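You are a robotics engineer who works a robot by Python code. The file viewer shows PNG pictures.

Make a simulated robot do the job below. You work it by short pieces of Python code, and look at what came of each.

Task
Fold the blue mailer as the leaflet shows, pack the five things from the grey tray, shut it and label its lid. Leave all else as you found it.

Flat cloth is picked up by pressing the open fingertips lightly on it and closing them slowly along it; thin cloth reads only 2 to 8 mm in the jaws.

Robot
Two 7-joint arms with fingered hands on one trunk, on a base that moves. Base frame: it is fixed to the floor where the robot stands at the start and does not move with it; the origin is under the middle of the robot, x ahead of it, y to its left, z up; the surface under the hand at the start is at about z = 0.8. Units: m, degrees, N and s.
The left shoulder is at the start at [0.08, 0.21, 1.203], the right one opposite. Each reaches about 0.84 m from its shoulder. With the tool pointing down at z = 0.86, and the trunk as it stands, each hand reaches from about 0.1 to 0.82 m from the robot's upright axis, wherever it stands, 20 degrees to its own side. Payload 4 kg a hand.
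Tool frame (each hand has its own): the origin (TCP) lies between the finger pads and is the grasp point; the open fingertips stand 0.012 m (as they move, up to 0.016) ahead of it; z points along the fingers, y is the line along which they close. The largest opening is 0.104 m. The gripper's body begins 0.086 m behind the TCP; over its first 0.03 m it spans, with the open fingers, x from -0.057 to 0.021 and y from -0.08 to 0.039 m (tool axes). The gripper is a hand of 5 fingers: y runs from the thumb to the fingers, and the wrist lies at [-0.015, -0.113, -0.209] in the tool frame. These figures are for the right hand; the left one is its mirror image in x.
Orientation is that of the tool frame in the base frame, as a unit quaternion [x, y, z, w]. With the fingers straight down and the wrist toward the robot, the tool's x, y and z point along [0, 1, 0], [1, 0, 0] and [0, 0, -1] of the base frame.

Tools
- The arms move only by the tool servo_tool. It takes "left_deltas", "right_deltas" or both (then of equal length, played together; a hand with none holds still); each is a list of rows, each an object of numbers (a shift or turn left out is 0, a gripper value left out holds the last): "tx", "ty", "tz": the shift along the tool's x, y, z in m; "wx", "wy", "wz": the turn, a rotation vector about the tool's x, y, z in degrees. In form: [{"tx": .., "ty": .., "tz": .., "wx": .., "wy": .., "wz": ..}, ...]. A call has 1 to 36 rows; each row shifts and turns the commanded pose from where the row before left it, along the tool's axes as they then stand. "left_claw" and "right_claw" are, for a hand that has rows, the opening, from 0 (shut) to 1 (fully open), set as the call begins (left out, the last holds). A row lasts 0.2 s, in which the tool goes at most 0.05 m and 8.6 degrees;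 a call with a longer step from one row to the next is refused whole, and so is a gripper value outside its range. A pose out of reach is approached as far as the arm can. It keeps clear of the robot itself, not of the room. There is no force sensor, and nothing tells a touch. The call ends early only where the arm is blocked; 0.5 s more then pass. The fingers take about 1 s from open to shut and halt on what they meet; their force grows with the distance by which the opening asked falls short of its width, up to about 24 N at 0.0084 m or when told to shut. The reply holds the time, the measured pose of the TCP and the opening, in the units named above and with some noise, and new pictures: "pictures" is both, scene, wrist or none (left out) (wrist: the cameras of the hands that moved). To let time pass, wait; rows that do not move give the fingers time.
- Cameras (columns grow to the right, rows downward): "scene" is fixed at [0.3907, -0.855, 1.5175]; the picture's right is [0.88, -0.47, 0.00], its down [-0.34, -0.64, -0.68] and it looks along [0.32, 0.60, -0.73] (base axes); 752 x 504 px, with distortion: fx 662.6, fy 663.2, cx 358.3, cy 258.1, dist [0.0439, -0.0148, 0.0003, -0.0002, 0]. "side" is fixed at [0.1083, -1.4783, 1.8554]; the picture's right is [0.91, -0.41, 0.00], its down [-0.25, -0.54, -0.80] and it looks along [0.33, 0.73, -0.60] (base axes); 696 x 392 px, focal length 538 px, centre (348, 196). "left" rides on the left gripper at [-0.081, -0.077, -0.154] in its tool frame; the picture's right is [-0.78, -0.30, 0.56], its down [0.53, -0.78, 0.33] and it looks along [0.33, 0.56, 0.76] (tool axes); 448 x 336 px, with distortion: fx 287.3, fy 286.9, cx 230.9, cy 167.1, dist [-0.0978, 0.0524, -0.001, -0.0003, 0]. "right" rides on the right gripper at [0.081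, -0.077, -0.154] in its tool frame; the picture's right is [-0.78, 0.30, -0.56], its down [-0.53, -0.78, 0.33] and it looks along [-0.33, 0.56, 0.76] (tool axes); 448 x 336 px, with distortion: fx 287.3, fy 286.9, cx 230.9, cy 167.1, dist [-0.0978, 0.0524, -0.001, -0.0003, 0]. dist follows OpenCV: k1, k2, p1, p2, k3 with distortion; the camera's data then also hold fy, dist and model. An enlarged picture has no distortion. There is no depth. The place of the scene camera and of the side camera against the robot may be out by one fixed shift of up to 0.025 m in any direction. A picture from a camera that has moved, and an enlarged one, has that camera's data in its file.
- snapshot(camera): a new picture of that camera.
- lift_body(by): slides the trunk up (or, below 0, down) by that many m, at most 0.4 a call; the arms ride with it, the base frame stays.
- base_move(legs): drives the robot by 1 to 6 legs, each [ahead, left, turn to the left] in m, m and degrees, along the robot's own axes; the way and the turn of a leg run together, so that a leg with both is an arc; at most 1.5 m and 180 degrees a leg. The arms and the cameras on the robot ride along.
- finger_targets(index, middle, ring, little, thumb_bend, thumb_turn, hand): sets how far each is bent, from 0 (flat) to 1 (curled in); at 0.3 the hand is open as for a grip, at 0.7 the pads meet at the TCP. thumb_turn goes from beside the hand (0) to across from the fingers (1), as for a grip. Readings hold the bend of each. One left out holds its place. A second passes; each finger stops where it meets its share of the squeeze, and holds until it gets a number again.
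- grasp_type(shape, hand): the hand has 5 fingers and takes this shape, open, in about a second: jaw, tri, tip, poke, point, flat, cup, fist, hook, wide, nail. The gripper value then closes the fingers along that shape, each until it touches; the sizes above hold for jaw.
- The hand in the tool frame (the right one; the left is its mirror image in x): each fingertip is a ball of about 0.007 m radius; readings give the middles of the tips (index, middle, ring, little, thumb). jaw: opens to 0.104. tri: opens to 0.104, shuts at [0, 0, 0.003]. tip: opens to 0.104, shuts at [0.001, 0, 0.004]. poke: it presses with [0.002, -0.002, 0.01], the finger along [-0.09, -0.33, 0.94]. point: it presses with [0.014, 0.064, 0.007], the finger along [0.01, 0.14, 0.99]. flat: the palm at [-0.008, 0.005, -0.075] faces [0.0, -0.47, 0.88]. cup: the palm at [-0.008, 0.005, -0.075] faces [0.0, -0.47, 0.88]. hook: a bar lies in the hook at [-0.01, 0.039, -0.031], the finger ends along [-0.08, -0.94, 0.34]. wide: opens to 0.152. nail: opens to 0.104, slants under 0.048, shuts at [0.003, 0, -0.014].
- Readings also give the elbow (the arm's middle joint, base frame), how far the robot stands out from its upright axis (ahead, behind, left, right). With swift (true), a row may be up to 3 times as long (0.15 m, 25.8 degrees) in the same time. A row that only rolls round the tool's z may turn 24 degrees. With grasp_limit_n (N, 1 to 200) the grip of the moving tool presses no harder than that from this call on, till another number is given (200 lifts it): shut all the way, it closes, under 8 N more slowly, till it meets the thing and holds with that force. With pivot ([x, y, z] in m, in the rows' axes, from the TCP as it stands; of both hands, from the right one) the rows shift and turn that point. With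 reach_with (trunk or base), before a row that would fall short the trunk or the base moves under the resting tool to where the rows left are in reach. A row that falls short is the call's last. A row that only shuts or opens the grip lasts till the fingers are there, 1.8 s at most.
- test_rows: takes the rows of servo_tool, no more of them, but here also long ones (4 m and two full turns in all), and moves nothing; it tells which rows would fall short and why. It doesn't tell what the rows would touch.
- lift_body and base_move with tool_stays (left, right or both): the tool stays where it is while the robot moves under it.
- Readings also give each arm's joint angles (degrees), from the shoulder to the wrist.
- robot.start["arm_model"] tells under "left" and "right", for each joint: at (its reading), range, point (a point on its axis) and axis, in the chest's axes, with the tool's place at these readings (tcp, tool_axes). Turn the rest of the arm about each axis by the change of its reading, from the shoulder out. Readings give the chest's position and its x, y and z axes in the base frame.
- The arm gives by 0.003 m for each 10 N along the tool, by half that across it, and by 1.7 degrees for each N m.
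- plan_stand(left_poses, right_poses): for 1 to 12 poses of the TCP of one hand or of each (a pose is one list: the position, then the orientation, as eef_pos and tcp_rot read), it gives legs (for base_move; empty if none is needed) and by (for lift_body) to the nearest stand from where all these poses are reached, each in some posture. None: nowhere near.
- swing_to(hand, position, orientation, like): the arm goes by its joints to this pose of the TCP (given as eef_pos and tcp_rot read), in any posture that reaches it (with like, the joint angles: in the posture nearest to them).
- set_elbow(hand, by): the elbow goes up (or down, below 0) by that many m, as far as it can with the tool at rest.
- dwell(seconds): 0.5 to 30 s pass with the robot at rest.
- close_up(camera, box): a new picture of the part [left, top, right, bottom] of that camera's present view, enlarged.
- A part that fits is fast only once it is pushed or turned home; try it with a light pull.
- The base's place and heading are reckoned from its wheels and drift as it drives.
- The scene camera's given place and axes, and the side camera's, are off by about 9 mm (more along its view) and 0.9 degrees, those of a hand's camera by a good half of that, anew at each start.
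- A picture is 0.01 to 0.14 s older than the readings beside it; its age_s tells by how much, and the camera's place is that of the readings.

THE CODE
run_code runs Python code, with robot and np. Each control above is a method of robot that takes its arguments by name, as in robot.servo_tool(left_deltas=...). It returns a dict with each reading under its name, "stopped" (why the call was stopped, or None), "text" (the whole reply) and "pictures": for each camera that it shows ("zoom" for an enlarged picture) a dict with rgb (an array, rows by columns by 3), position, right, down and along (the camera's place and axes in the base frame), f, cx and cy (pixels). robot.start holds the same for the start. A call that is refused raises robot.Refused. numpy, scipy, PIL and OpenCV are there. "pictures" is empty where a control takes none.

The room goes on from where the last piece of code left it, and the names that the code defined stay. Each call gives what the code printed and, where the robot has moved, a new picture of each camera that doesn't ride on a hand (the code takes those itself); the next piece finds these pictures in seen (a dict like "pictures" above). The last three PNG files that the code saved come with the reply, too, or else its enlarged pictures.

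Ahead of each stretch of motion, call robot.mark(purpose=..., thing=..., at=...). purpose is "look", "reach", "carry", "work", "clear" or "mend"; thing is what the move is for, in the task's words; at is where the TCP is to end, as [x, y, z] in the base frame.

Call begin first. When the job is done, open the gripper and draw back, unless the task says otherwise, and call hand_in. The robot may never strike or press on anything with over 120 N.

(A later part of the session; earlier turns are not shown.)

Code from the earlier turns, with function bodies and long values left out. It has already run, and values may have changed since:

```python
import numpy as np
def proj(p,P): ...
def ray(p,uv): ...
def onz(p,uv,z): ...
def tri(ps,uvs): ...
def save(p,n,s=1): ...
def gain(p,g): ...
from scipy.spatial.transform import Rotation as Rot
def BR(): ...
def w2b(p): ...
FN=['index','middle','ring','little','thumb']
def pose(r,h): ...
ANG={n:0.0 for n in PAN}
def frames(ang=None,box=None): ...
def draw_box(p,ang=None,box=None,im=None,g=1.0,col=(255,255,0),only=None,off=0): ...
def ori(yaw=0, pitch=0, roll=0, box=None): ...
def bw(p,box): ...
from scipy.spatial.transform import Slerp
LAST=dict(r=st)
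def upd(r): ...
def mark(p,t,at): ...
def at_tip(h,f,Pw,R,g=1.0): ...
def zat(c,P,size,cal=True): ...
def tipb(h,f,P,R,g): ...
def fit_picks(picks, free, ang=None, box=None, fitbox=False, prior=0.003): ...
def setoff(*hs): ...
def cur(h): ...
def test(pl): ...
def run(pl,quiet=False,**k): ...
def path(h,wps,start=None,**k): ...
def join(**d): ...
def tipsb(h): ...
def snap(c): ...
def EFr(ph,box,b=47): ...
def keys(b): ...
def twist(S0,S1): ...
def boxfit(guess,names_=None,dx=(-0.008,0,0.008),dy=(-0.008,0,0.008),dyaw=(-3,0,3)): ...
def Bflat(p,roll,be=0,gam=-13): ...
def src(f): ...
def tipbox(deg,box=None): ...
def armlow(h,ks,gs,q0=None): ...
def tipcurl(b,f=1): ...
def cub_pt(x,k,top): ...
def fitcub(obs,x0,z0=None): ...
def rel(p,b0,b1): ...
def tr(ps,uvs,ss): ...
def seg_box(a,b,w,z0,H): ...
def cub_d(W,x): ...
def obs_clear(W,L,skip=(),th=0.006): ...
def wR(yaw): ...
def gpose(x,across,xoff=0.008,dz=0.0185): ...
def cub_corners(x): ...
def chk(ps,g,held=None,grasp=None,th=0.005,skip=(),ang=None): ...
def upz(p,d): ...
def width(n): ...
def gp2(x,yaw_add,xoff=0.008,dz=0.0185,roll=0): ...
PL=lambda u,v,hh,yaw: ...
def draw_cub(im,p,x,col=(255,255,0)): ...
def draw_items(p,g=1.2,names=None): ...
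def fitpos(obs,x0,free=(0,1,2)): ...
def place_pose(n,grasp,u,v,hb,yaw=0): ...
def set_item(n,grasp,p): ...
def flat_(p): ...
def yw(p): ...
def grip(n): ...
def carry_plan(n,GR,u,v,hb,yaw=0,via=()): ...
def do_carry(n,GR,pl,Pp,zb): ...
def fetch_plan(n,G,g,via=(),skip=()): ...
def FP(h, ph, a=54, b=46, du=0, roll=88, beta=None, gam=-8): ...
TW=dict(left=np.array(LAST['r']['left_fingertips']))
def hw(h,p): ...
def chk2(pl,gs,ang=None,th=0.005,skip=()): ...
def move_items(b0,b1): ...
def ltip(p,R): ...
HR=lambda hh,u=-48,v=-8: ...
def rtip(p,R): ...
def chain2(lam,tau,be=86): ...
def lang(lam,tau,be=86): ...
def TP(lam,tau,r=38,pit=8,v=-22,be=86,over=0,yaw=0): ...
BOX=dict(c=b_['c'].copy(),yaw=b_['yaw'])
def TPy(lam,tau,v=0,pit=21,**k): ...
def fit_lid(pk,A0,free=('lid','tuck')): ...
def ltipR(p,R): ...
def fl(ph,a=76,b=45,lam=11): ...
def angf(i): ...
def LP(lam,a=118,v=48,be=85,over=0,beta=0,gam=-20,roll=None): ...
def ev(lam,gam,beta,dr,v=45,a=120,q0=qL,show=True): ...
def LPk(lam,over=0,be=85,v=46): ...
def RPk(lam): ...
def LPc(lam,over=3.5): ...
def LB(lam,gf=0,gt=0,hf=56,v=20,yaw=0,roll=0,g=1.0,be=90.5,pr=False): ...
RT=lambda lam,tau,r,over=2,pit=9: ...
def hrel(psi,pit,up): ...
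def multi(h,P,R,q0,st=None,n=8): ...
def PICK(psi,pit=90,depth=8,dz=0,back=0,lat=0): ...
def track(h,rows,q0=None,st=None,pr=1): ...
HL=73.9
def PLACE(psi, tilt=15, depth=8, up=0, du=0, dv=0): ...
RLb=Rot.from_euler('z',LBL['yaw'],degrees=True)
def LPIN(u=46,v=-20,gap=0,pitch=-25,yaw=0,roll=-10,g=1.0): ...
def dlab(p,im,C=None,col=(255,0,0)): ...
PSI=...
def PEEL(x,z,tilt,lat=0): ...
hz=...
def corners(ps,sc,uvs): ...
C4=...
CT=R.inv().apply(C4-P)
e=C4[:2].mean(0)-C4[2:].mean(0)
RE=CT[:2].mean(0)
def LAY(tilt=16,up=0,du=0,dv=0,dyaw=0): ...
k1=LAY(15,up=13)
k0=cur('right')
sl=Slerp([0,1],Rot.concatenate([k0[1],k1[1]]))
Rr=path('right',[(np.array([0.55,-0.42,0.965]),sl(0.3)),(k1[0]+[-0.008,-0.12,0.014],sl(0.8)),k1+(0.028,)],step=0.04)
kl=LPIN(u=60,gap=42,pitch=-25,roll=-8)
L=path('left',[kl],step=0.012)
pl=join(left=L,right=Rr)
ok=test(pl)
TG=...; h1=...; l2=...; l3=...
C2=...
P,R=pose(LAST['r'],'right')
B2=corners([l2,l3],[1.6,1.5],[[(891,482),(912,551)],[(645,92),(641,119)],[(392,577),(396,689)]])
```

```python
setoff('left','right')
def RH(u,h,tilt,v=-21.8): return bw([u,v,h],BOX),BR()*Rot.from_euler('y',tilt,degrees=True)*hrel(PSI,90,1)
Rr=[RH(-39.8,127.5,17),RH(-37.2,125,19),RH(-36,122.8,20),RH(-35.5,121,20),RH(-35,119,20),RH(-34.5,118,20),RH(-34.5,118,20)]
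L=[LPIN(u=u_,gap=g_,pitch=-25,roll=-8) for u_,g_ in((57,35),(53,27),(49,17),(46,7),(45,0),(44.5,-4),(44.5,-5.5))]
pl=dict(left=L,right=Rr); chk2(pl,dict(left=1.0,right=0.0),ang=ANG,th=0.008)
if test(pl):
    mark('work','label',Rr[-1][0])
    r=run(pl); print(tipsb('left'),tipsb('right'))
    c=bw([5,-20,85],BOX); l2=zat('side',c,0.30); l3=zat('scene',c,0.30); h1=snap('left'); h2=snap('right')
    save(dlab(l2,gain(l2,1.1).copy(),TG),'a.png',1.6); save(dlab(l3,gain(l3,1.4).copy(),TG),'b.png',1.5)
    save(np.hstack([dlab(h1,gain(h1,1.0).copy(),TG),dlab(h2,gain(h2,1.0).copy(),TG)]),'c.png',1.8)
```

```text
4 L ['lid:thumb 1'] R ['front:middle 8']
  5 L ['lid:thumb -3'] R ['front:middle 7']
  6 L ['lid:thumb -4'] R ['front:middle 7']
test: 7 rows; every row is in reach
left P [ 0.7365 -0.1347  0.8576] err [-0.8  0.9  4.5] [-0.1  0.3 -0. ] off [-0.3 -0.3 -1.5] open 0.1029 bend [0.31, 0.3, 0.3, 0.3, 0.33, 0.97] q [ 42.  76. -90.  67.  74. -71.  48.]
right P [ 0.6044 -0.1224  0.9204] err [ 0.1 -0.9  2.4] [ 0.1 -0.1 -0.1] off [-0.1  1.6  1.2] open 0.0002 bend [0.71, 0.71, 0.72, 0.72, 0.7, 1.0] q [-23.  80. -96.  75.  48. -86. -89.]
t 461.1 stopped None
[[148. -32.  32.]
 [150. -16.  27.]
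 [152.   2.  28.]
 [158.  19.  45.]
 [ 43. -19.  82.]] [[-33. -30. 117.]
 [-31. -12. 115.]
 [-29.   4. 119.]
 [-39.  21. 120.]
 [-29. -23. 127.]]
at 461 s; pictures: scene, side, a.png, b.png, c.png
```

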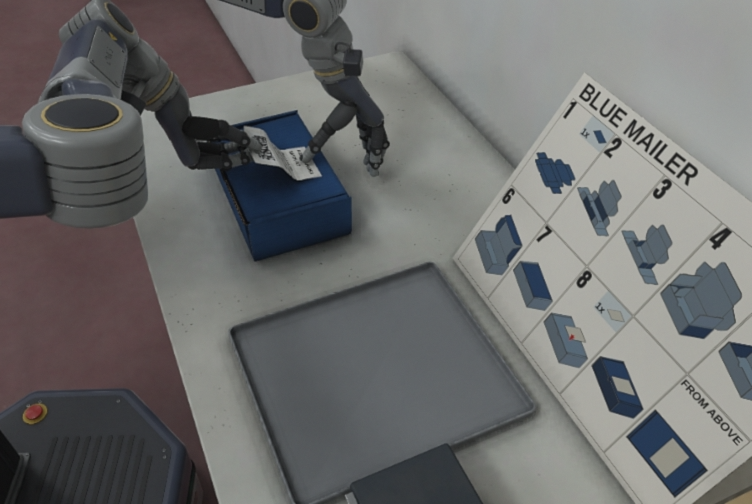

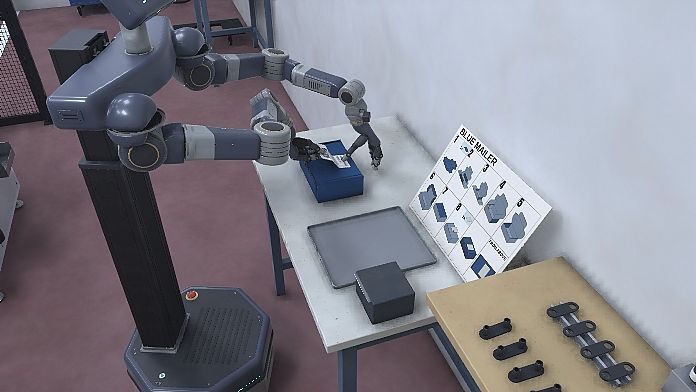

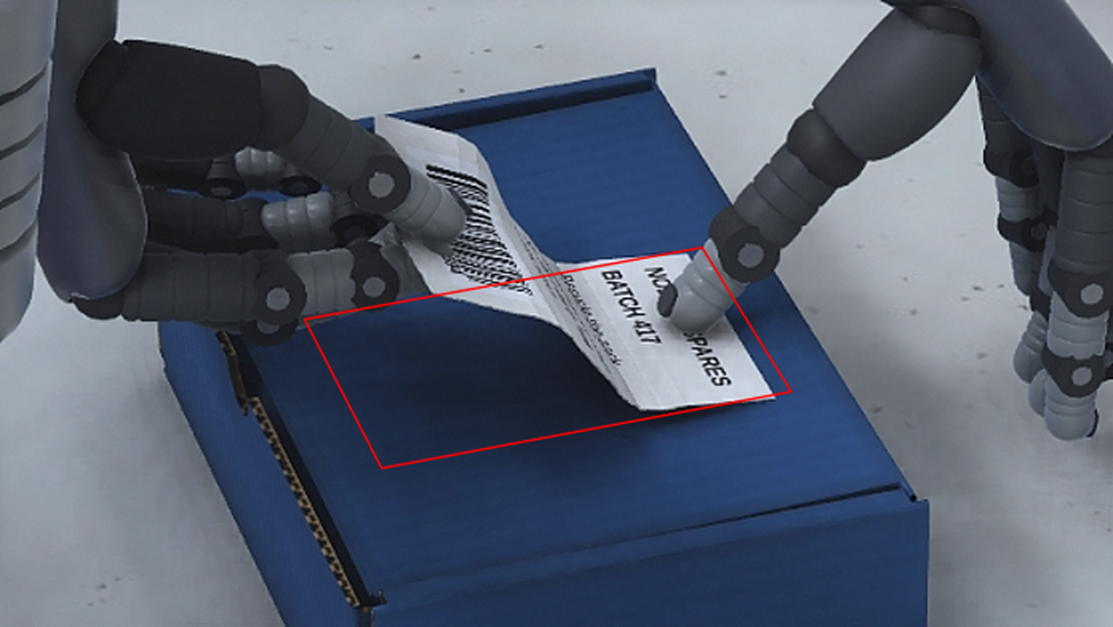

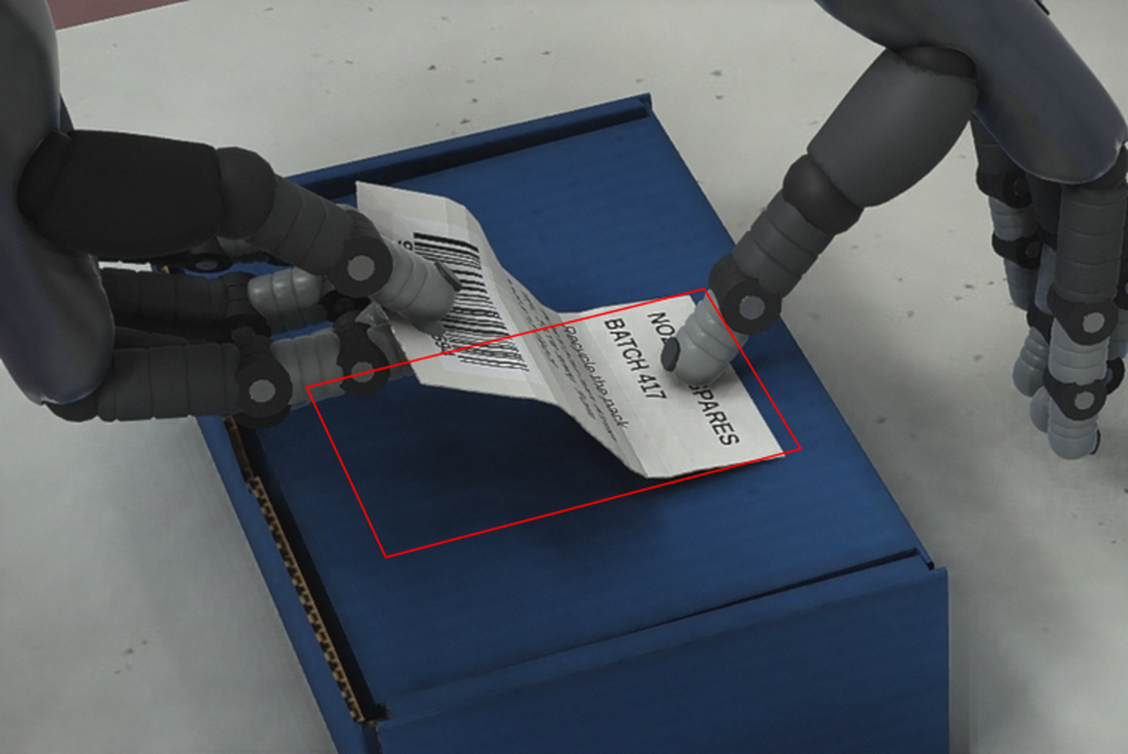

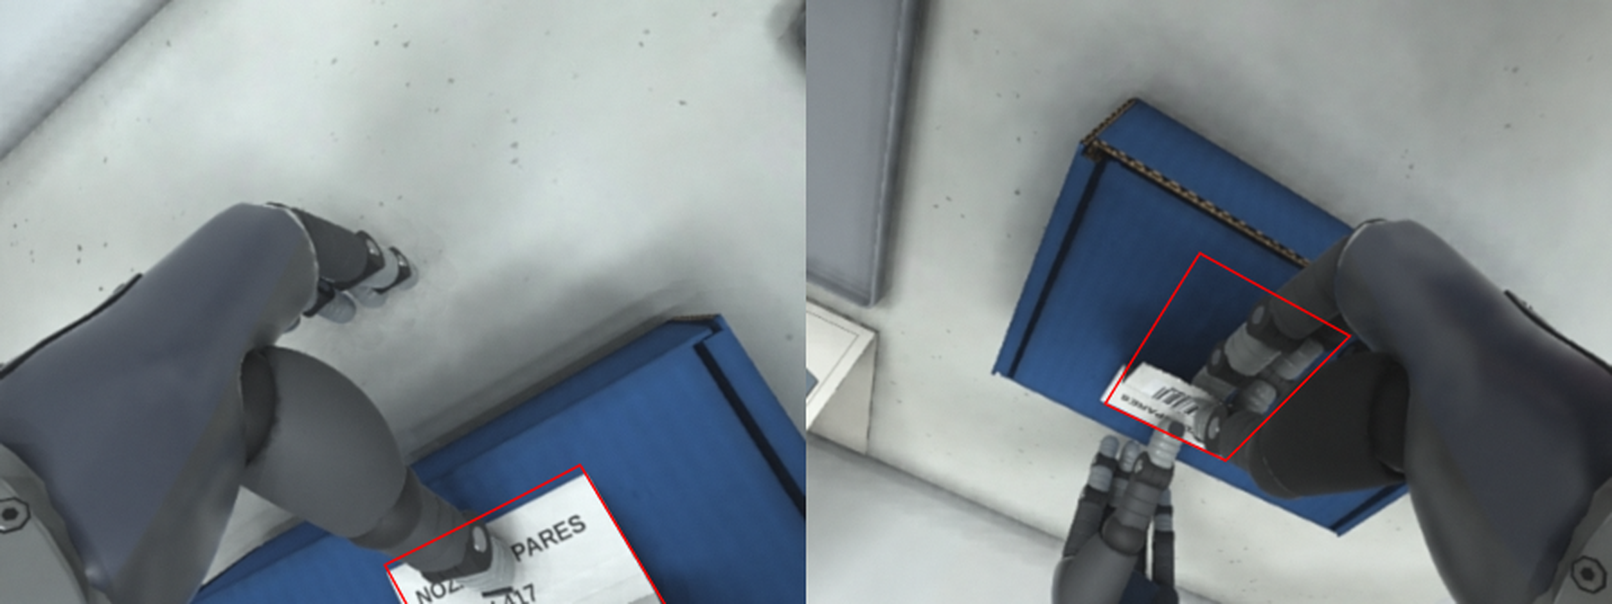

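```python
Rr=[RH(-31,117,20),RH(-27.5,116.5,20.5),RH(-26,116.5,21)]
L=[LPIN(u=u_,gap=g_,pitch=-25,roll=-8) for u_,g_ in((46.5,-5.5),(48.5,-6),(49,-8))]
pl=dict(left=L,right=Rr); chk2(pl,dict(left=1.0,right=0.16),ang=ANG,th=0.008)
mark('work','label',Rr[-1][0])
r=run(pl,quiet=True)
mark('clear','label',RH(-95,118,21)[0])
r=run(dict(right=[RH(-27,117.5,21),RH(-29,118.5,21)]),right_claw=0.16,grasp_limit_n=200); print(tipsb('left'),tipsb('right'))
c=bw([5,-20,85],BOX); l2=zat('side',c,0.30); l3=zat('scene',c,0.30); h1=snap('left'); h2=snap('right')
save(dlab(l2,gain(l2,1.1).copy(),TG),'a.png',1.6); save(dlab(l3,gain(l3,1.4).copy(),TG),'b.png',1.5)
save(np.hstack([dlab(h1,gain(h1,1.0).copy(),TG),dlab(h2,gain(h2,1.0).copy(),TG)]),'c.png',1.8)
```

```text
0 L ['lid:thumb -4'] R ['front:middle 3', 'lid:middle 4', 'tuck:middle 5']
  1 L ['lid:thumb -5'] R ['front:middle 4', 'lid:middle 4', 'tuck:middle 5']
  2 L ['lid:thumb -7'] R ['front:middle 5', 'lid:middle 4', 'tuck:middle 5']
left P [ 0.7401 -0.1345  0.8559] err [-1.6  1.5  5.3] [0.  0.7 0.1] off [-0.3 -0.3 -1.5] open 0.1014 bend [0.31, 0.3, 0.3, 0.3, 0.31, 0.97] q [ 41.  76. -90.  65.  75. -71.  48.]
right P [ 0.6107 -0.1238  0.9207] err [ 0.9 -1.8  2.2] [ 0.1 -0.1  0. ] off [-0.1  1.6  1.2] open 0.0161 bend [0.63, 0.62, 0.64, 0.64, 0.64, 1.0] q [-24.  80. -95.  73.  49. -85. -91.]
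t 463.9 stopped None
[[151. -31.  30.]
 [154. -15.  25.]
 [156.   3.  26.]
 [161.  20.  43.]
 [ 47. -19.  80.]] [[-31. -30. 106.]
 [-28. -14. 103.]
 [-28.   4. 104.]
 [-38.  20. 106.]
 [-19. -24. 135.]]
at 464 s; pictures: scene, side, a.png, b.png, c.png
```

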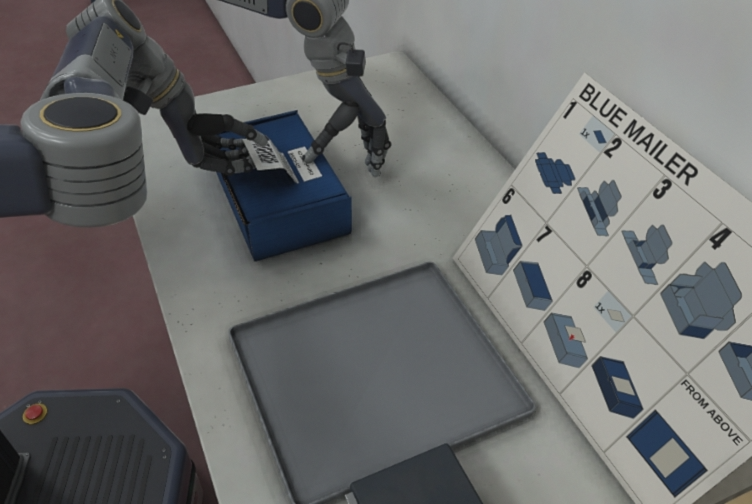

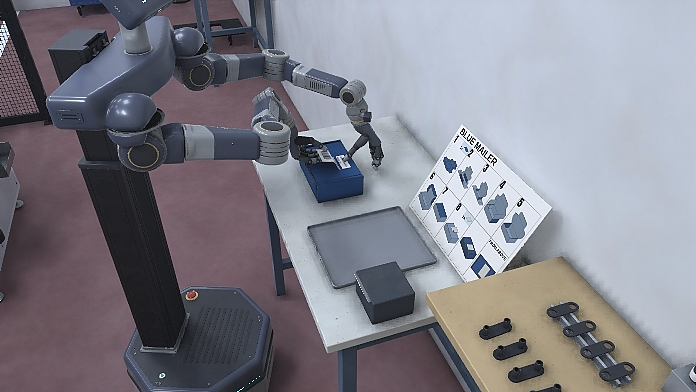

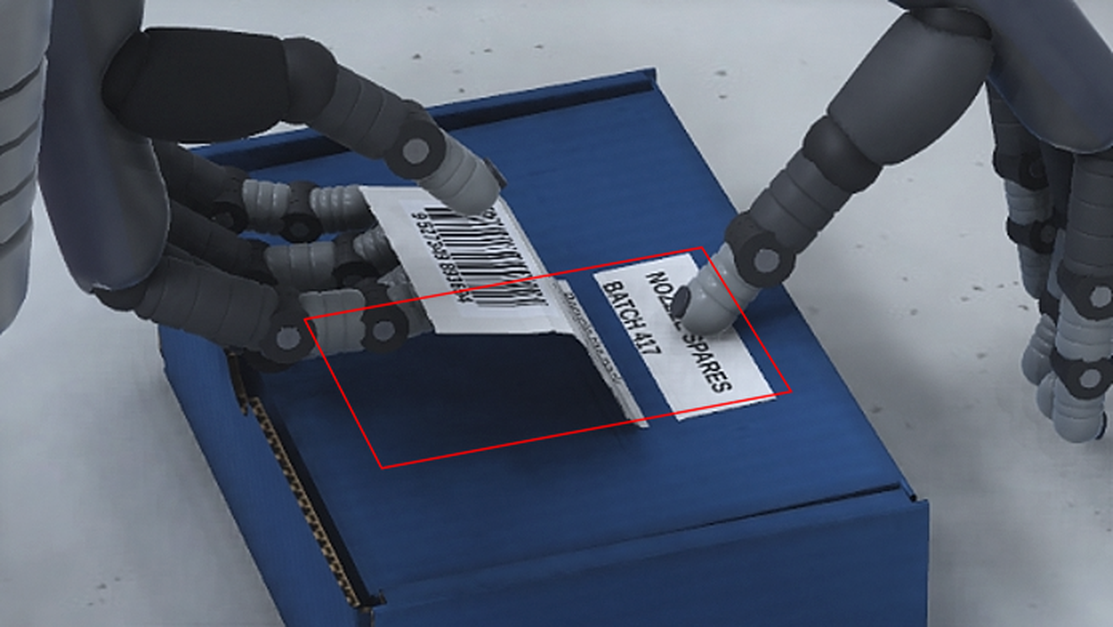

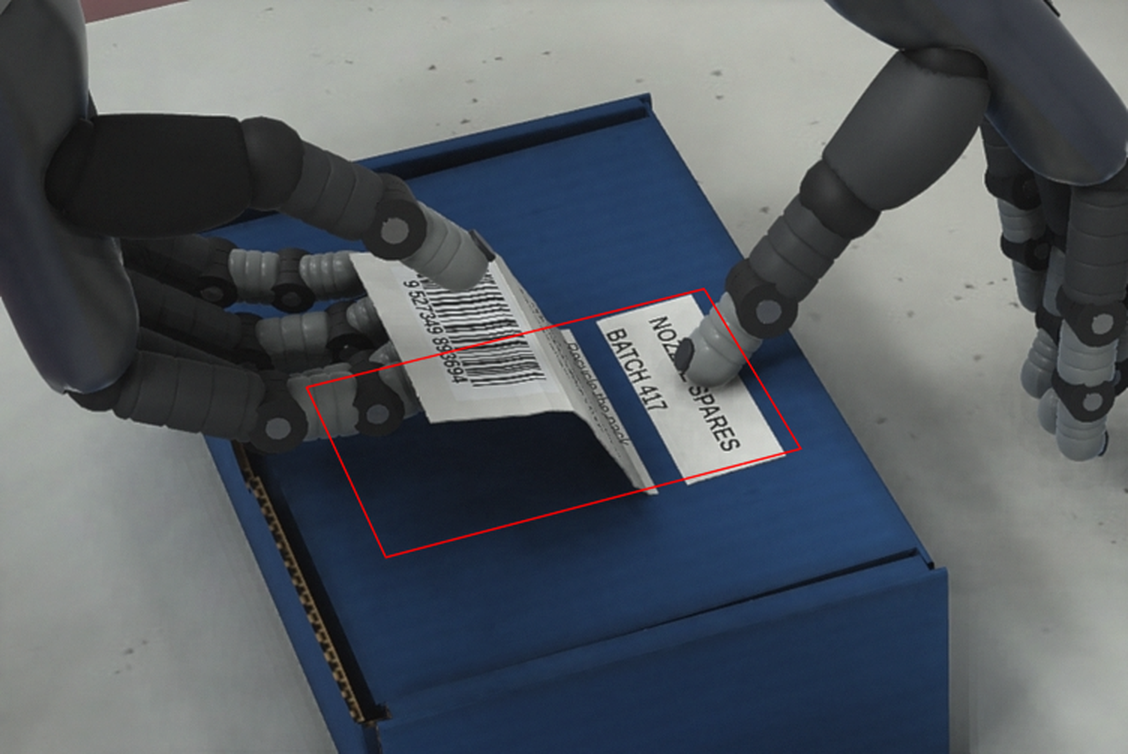

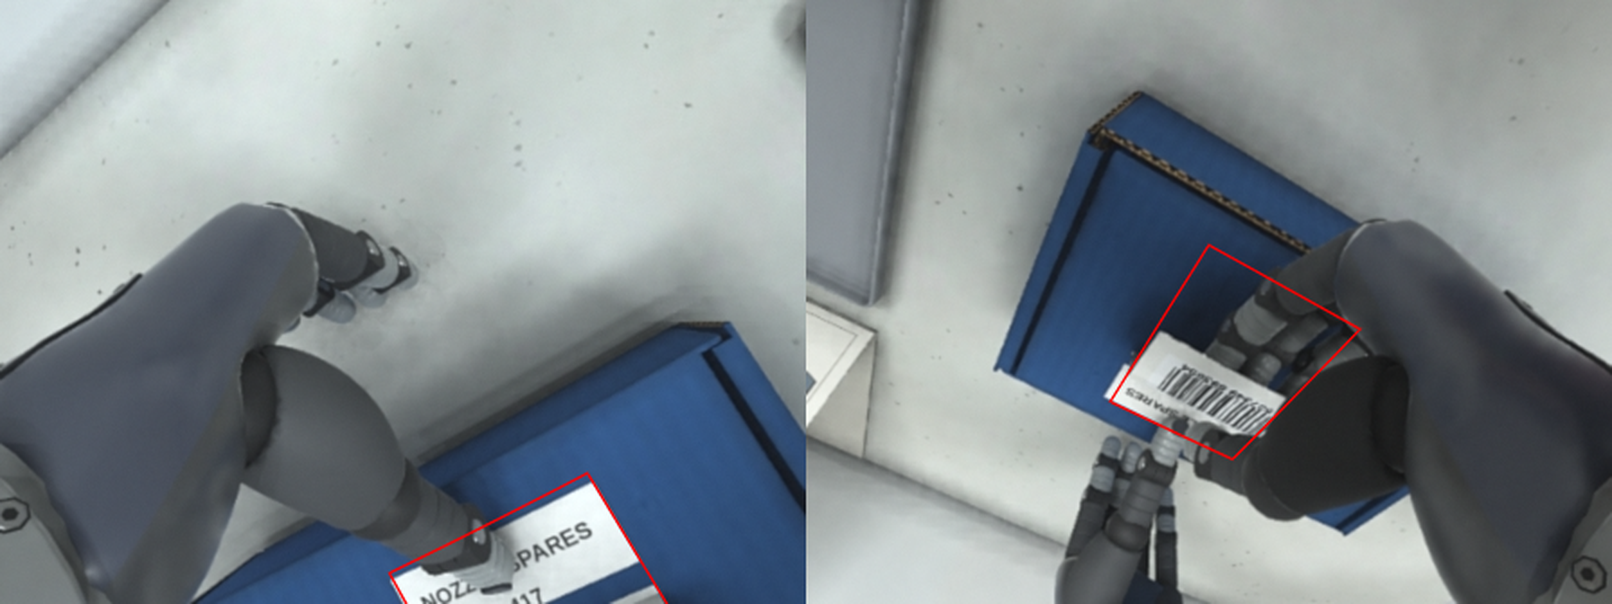

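```python
Rr=[RH(-40,118.5,21),RH(-56,118.5,21),RH(-74,118,21),RH(-94,119,21),RH(-114,124,20,v=-30),RH(-130,135,18,v=-55)]
chk2(dict(right=Rr),dict(left=1.0,right=0.16),ang=ANG,th=0.004)
if test(dict(right=Rr)):
    mark('clear','label',Rr[-1][0])
    r=run(dict(right=Rr)); print(tipsb('left'),tipsb('right'))
    c=bw([-5,-20,80],BOX); l2=zat('side',c,0.30); l3=zat('scene',c,0.30); h1=snap('left'); h2=snap('right')
    save(gain(l2,1.1),'a.png',1.6); save(dlab(l3,gain(l3,1.4).copy(),TG),'b.png',1.5)
    save(np.hstack([gain(h1,1.0),gain(h2,1.0)]),'c.png',1.8)
```

```text
0 L ['lid:thumb -7'] R []
test: 6 rows; every row is in reach
left P [ 0.7399 -0.1358  0.8549] err [-1.8  0.2  4.3] [-0.   0.7 -0.2] off [-0.3 -0.3 -1.5] open 0.1008 bend [0.31, 0.3, 0.3, 0.3, 0.32, 0.98] q [ 41.  76. -90.  65.  75. -70.  47.]
right P [ 0.5083 -0.1488  0.9358] err [ 2.2 -3.3  0.8] [0.1 0.  0.1] off [-0.1  1.6  1.2] open 0.0153 bend [0.63, 0.63, 0.64, 0.64, 0.64, 1.0] q [-17.  79. -98. 100.  45. -97. -75.]
t 465.6 stopped None
[[151. -33.  29.]
 [154. -17.  24.]
 [156.   1.  25.]
 [161.  18.  42.]
 [ 47. -18.  79.]] [[-130.  -65.  121.]
 [-127.  -48.  119.]
 [-127.  -30.  119.]
 [-137.  -14.  121.]
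 [-120.  -59.  150.]]
at 466 s; pictures: scene, side, a.png, b.png, c.png
```

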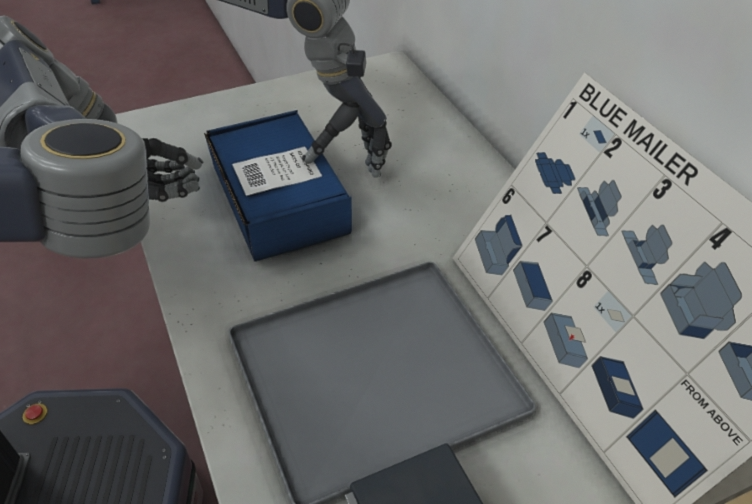

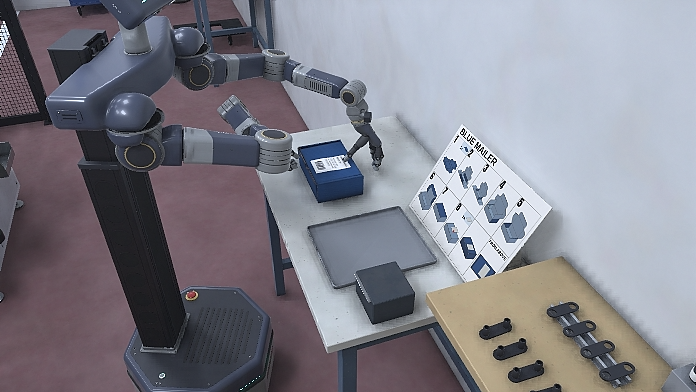

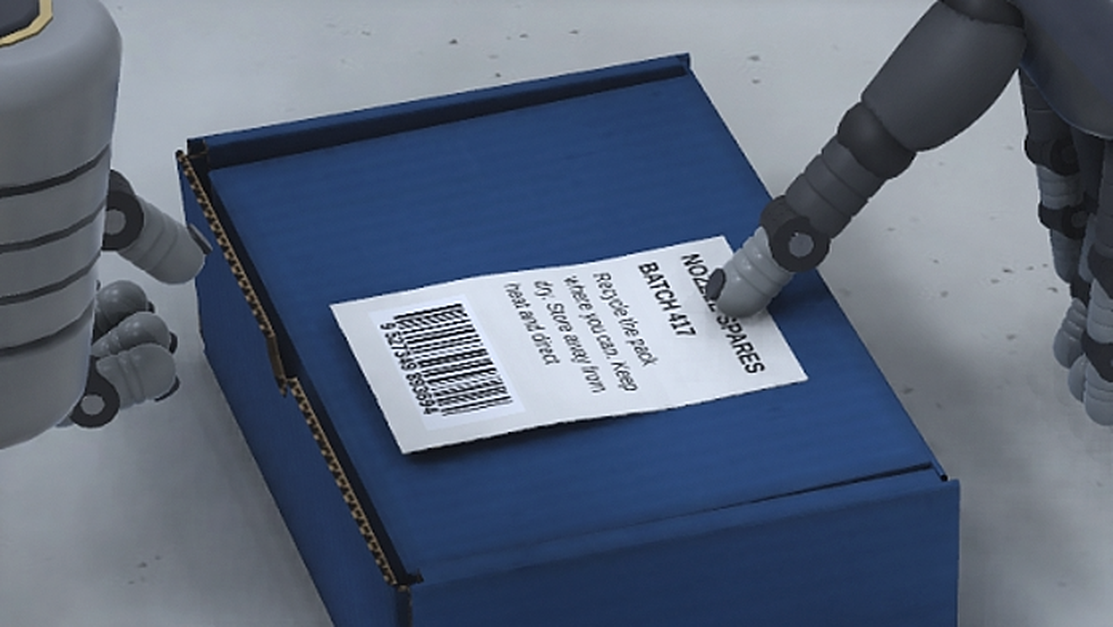

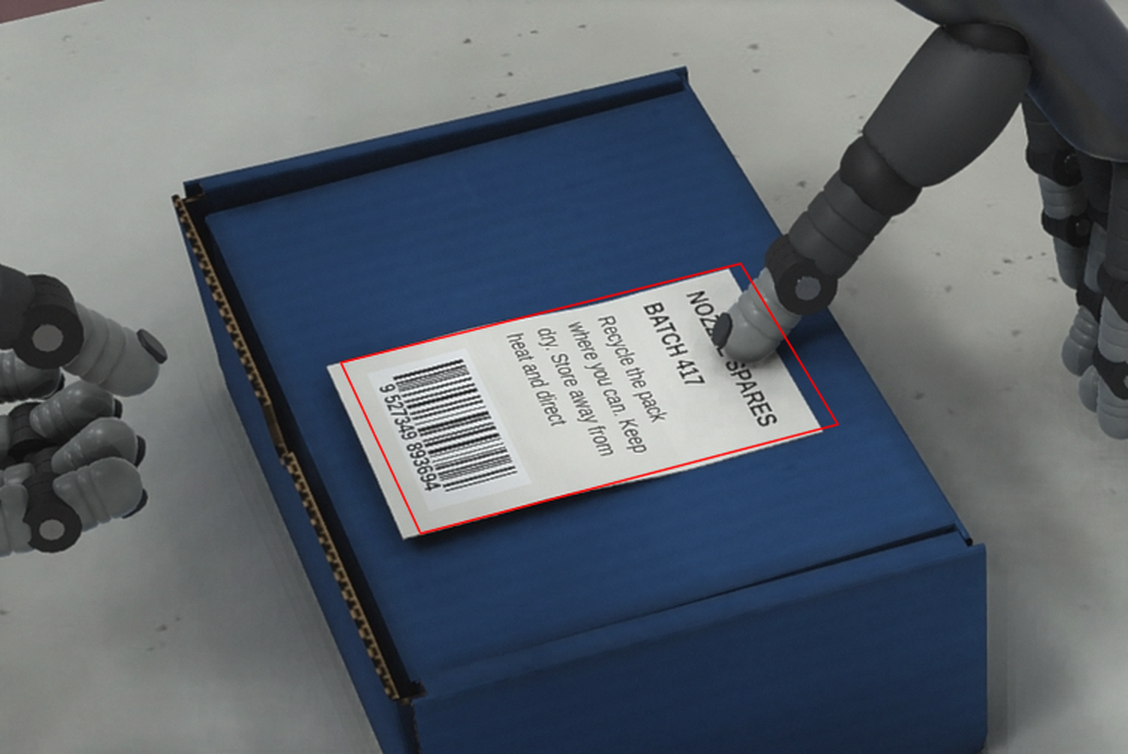

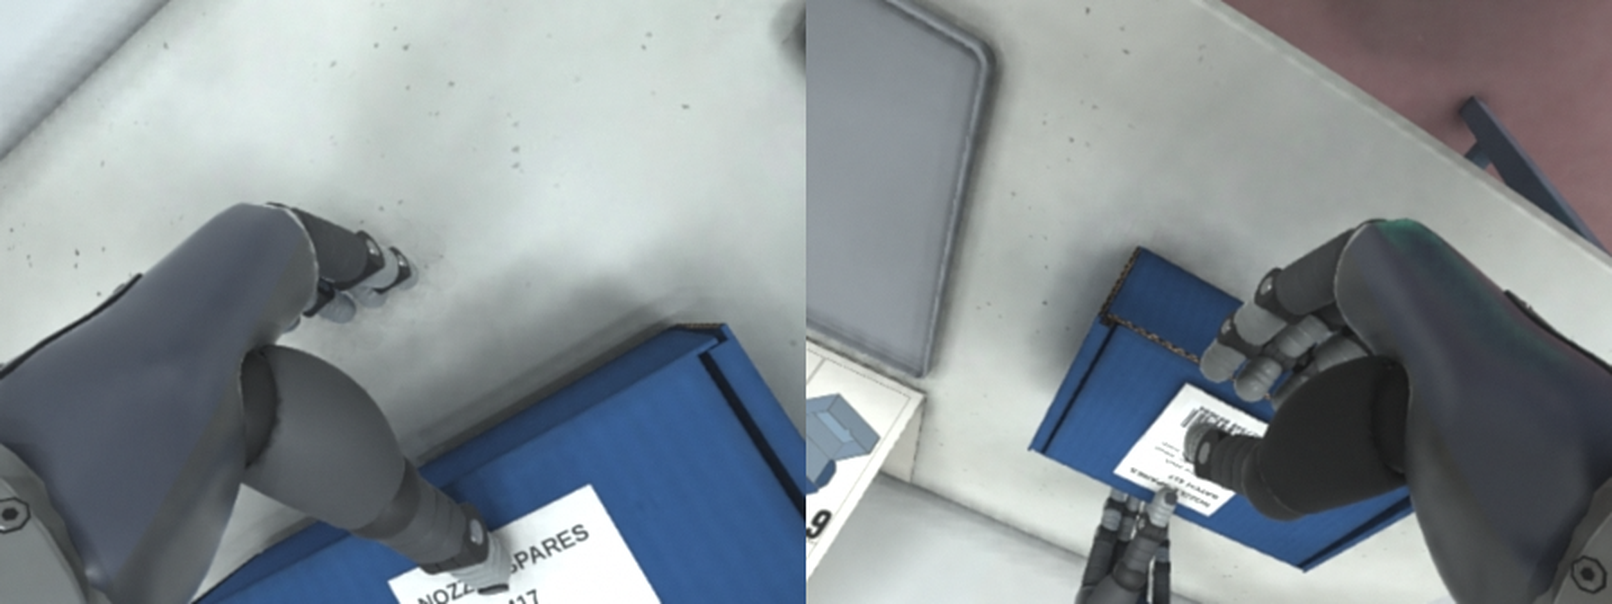

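```python
C2=corners([l2,l3,h2],[1.6,1.5,1.8],[[(330,304),(327,366),None],[(403,454),(403,540),(1185-806.4,383)],[(808,379),(823,432),(1114-806.4,470)],[(723,236),(729,268),None],[(209,172),(205,216),None],[(188,139),(184,181),None]])
print(np.round(w2b(C2)*1000,1))
a,_=fit_picks([(l3,(205/1.5,216/1.5),'lid',(290,104,-1),None),(l2,(209/1.6,172/1.6),'lid',(290,104,-1),None),(l3,(450/1.5,147/1.5),'lid',(150,104,-1),(290,104,-1))],['lid','back']); print(a['lid']+a['back']-90)
hl=lambda u:73.9-(73-u)*0.05
def ST(u,v,over=4.5,pitch=-17):
    R=ori(0,pitch,-8,BOX); return at_tip('left','thumb',bw([u,v,hl(u)+7-over],BOX),R,1.0),R
A={**ANG,**lang(92.8,88,90.5)}
chk2(dict(left=[ST(-55,-20),ST(-55,-47),ST(-55,7),ST(45,-47),ST(45,7)]),dict(left='wide',right=0.16),ang=A,th=0.012)
print(TW['left'])
```

```text
[582.  -79.9 874. ] [0.1 0.1]
[ 573.4 -157.8  875.7] [0.7 0.2 0.8]
[ 686.3 -169.   874.8] [0.2 0.5 0.6]
[698.1 -84.7 868.8] [0.1 0.1]
[577.3   5.7 869.6] [0.3 0.3]
[577.   22.  871.4] [0.2 0.2]
[[-60.7  17.5  74. ]
 [-61.9 -60.8  75.7]
 [ 51.6 -61.3  74.8]
 [ 55.3  23.8  68.8]
 [-73.5 102.3  69.6]
 [-75.3 118.5  71.4]]
{'lid': 89.7, 'back': 92.2} res [ 0.2 -0.   0.1 -0.2  0.3  0.4  1.2] 
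91.88798374591534
  0 L ['front:thumb 12', 'back:little -6', 'lid:little -7', 'tuck:thumb 6'] R []
  2 L ['back:little -6', 'lid:little -7', 'tuck:thumb 6'] R []
  3 L ['lid:thumb -1'] R []
[[-0.0112  0.0945 -0.0235]
 [ 0.011   0.107  -0.021 ]
 [ 0.0325  0.098  -0.025 ]
 [ 0.0555  0.076  -0.037 ]
 [-0.0052 -0.0638  0.0006]]
at 466 s; pictures: none, as the robot has not moved
```

```python
hl=lambda u:73.9-(73-u)*0.045
def ST(u,v,over=5,pitch=-11,roll=0):
    R=ori(0,pitch,roll,BOX); return at_tip('left','thumb',bw([u,v,hl(u)+7-over],BOX),R,1.0),R
L=[ST(41,-20,6,-21,-6),ST(30,-20,5.5,-17,-4),ST(17,-20,5,-13,-2),ST(3,-20),ST(-11,-20),ST(-25,-20),ST(-39,-20),ST(-50,-21)]
k0=cur('right'); kr=(np.array([0.475,-0.30,0.975]),Rot.from_euler('z',-6,degrees=True)*k0[1])
Rr=path('right',[kr],step=0.022); pl=join(left=L,right=Rr); print(len(Rr))
chk2(pl,dict(left='wide',right=1.0),ang=A,th=0.008)
chk2(dict(left=[ST(-53,-47),ST(-53,7),ST(45,-47),ST(45,7)]),dict(left='wide',right=0.16),ang=A,th=0.008)
if test(pl):
    mark('work','label',L[-1][0])
    r=upd(robot.finger_targets(index=0,middle=0,ring=0,little=0,hand='left')); print(r['left_bend'],tipsb('left'))
    r=run(pl,right_claw=1.0); print(tipsb('left'))
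    c=bw([-5,-20,80],BOX); l2=zat('side',c,0.30); l3=zat('scene',c,0.30); h1=snap('left'); h2=snap('right')
    save(gain(l2,1.1),'a.png',1.6); save(dlab(l3,gain(l3,1.4).copy(),TG),'b.png',1.5)
    save(np.hstack([gain(h1,1.0),gain(h2,1.0)]),'c.png',1.8)
```

```text
8
  0 L ['lid:thumb -2'] R []
  0 L ['lid:thumb -2', 'tuck:thumb 7'] R []
  2 L ['lid:thumb -2'] R []
test: 8 rows; every row is in reach
[0.18, 0.06, 0.01, 0.11, 0.32, 0.99] [[171. -36.  28.]
 [197. -17.  22.]
 [200.   6.  29.]
 [178.  27.  43.]
 [ 46. -19.  80.]]
left P [ 0.6507 -0.1252  0.8697] err [ 3.4 -0.4  8.5] [-0.1  0.5  0.1] off [-0.3 -0.3 -1.5] open 0.1351 bend [0.0, 0.0, 0.01, 0.01, 0.32, 1.0] q [  48.   80. -100.  100.   52.  -76.   80.]
right P [ 0.4766 -0.3031  0.9718] err [ 1.6 -3.1 -3.2] [ 0.1 -0.2 -0. ] off [-0.1  1.6  1.2] open 0.0967 bend [0.31, 0.3, 0.3, 0.32, 0.34, 0.97] q [ 14.  85. -98. 122.  47. -97. -79.]
t 469.1 stopped None
[[111. -33.  75.]
 [122. -11.  69.]
 [112.  12.  73.]
 [ 93.  32.  90.]
 [-38. -19.  76.]]
at 472 s; pictures: scene, side, a.png, b.png, c.png
```

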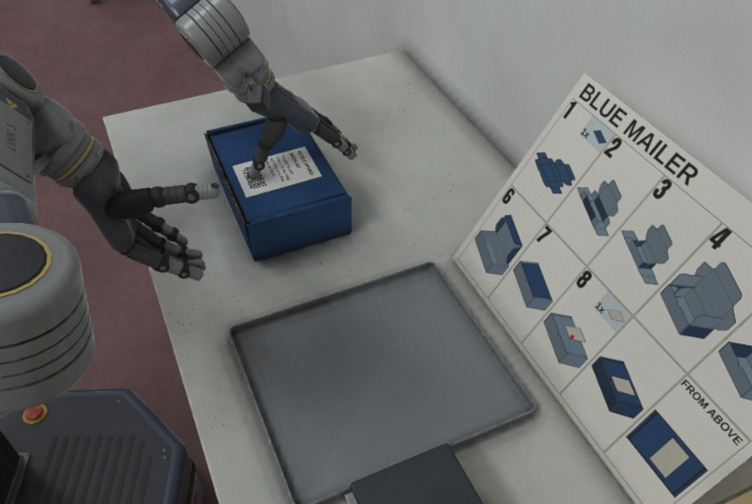

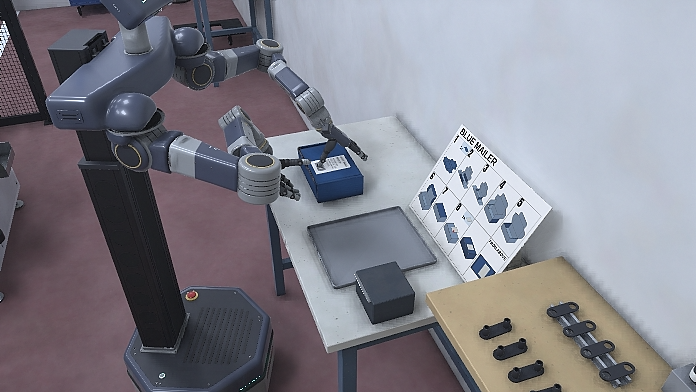

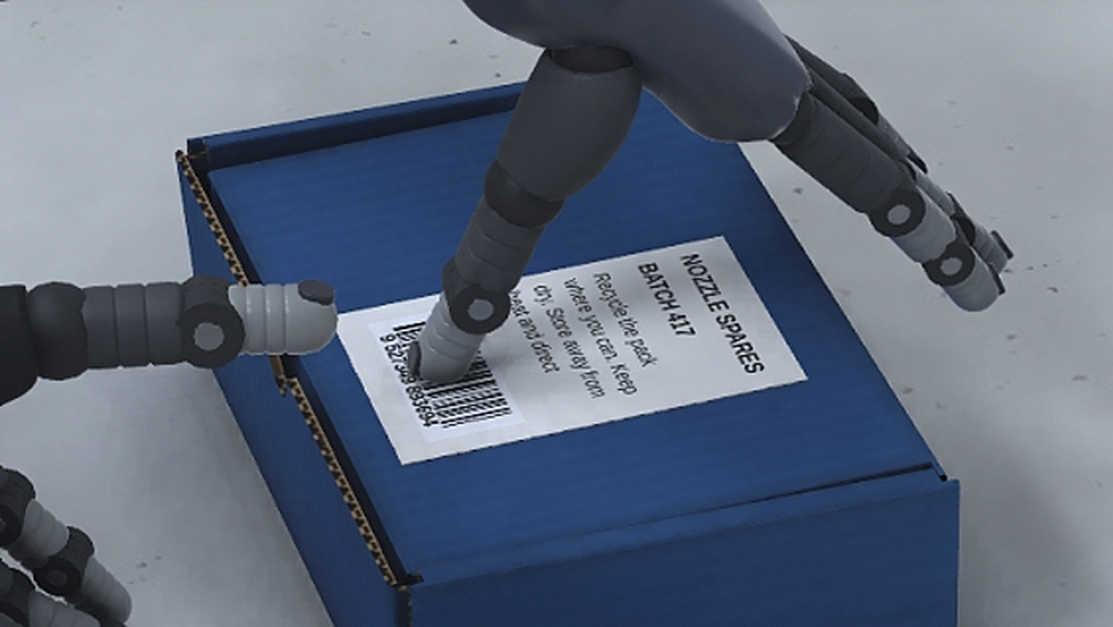

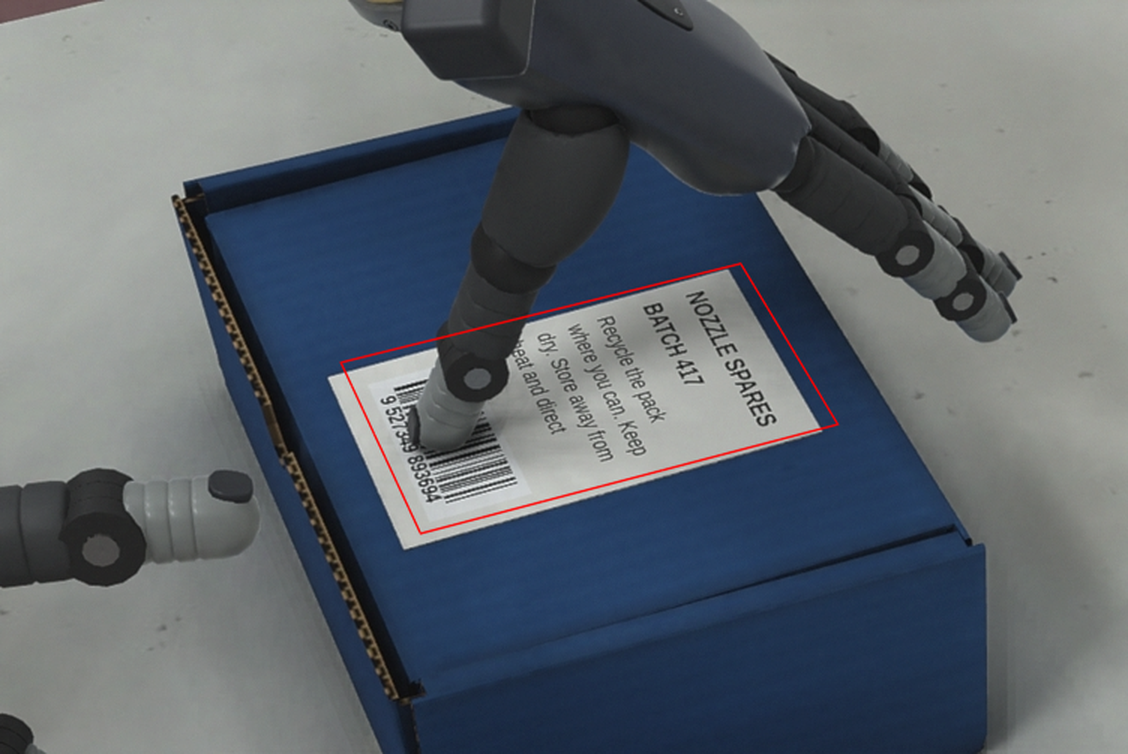

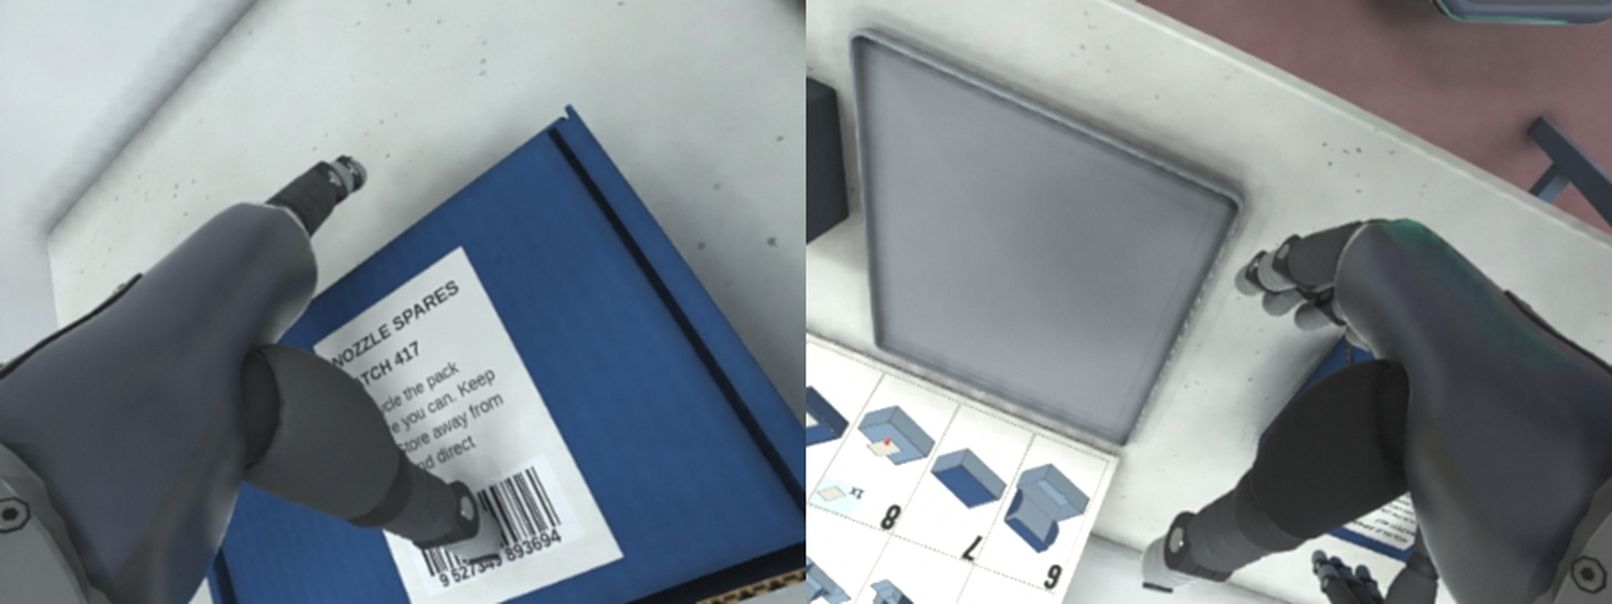

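```python
def onlid(p,uv,lam=92.0):
    Rl,tl=frames({**ANG,**lang(lam,88,90.5)})['lid']; n=Rl[:,2]*np.sign(Rl[2,2]); o=tl+n*0.0016; d=ray(p,uv); s=((o-p['position'])@n)/(d@n)
    return w2b(p['position']+d*s[:,None])*1000
print(onlid(l3,np.array([[729,268],[823,432],[402,549],[328,376]])/1.5).round(1))
print(onlid(h1,np.array([[314,342],[462,246],[623,558]])/1.8).round(1))
o=2.3
loop=[(-55,-32),(-53,-46),(-38,-49),(-18,-49),(2,-49),(22,-49),(39,-47),(44,-32),(44,-12),(40,3),(22,6),(2,6),(-18,6),(-38,6),(-54,5),(-58,-2)]
L=[ST(u_,v_,o) for u_,v_ in loop]
kE=L[-1]; up=[(kE[0]+BR().apply(np.array(d)/1000),kE[1]) for d in([1,2,8],[1,8,28],[-2,24,56],[-8,48,82],[-16,76,100],[-22,100,110])]
chk2(dict(left=L+up),dict(left='wide',right=1.0),ang=A,th=0.004)
if test(dict(left=L+up)):
    mark('work','label',L[-1][0])
    r=run(dict(left=L)); print(tipsb('left'))
    mark('clear','label',up[-1][0])
    r=run(dict(left=up),left_claw=None) if False else run(dict(left=up[:3]),quiet=True)
    r=run(dict(left=up[3:]),left_claw=1.0); print(tipsb('left'))
    c=bw([-5,-10,70],BOX); l2=zat('side',c,0.33); l3=zat('scene',c,0.33); h1=snap('left'); h2=snap('right')
    save(gain(l2,1.2),'a.png',1.7); save(gain(l3,1.5),'b.png',1.6)
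    save(np.hstack([gain(h1,1.0),gain(h2,1.0)]),'c.png',1.8)
```

```text
[[ 53.6  17.6  73.5]
 [ 52.5 -59.2  73.5]
 [-62.  -57.   69.5]
 [-60.7  19.1  69.5]]
[[ 57.3  18.7  73.6]
 [ 54.7 -57.2  73.5]
 [-60.7 -54.7  69.5]]
  0 L ['lid:thumb 1'] R []
  3 L ['lid:thumb 0'] R []
  13 L ['lid:thumb 1'] R []
test: 22 rows; every row is in reach
left P [ 0.6427 -0.1032  0.8682] err [1.5 1.9 4.7] [-0.   0.2  0.2] off [-0.3 -0.3 -1.5] open 0.1354 bend [0.0, 0.0, 0.01, 0.01, 0.32, 1.0] q [  53.   80. -101.  104.   52.  -76.   80.]
right P [ 0.4768 -0.303   0.9718] err [ 1.8 -3.  -3.2] [ 0.1 -0.1 -0.1] off [-0.1  1.6  1.2] open 0.0967 bend [0.31, 0.3, 0.3, 0.32, 0.34, 0.97] q [ 14.  85. -98. 122.  48. -97. -78.]
t 477.8 stopped None
[[101. -12.  74.]
 [112.  10.  68.]
 [102.  33.  72.]
 [ 83.  53.  89.]
 [-48.   4.  74.]]
left P [ 0.6307 -0.0051  0.9765] err [ 2.  -1.6  3. ] [-0.2 -0.3  0.1] off [-0.3 -0.3 -1.5] open 0.0993 bend [0.3, 0.3, 0.3, 0.3, 0.3, 0.97] q [ 75.  91. -87. 117.  68. -81.  65.]
right P [ 0.4767 -0.303   0.9718] err [ 1.7 -3.  -3.2] [ 0.1 -0.  -0.2] off [-0.1  1.6  1.2] open 0.0967 bend [0.31, 0.3, 0.3, 0.32, 0.34, 0.97] q [ 14.  85. -99. 121.  47. -96. -78.]
t 480.4 stopped None
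[[ 37.  91. 162.]
 [ 38. 108. 162.]
 [ 40. 125. 165.]
 [ 40. 139. 185.]
 [-77.  96. 185.]]
at 483 s; pictures: scene, side, a.png, b.png, c.png
```

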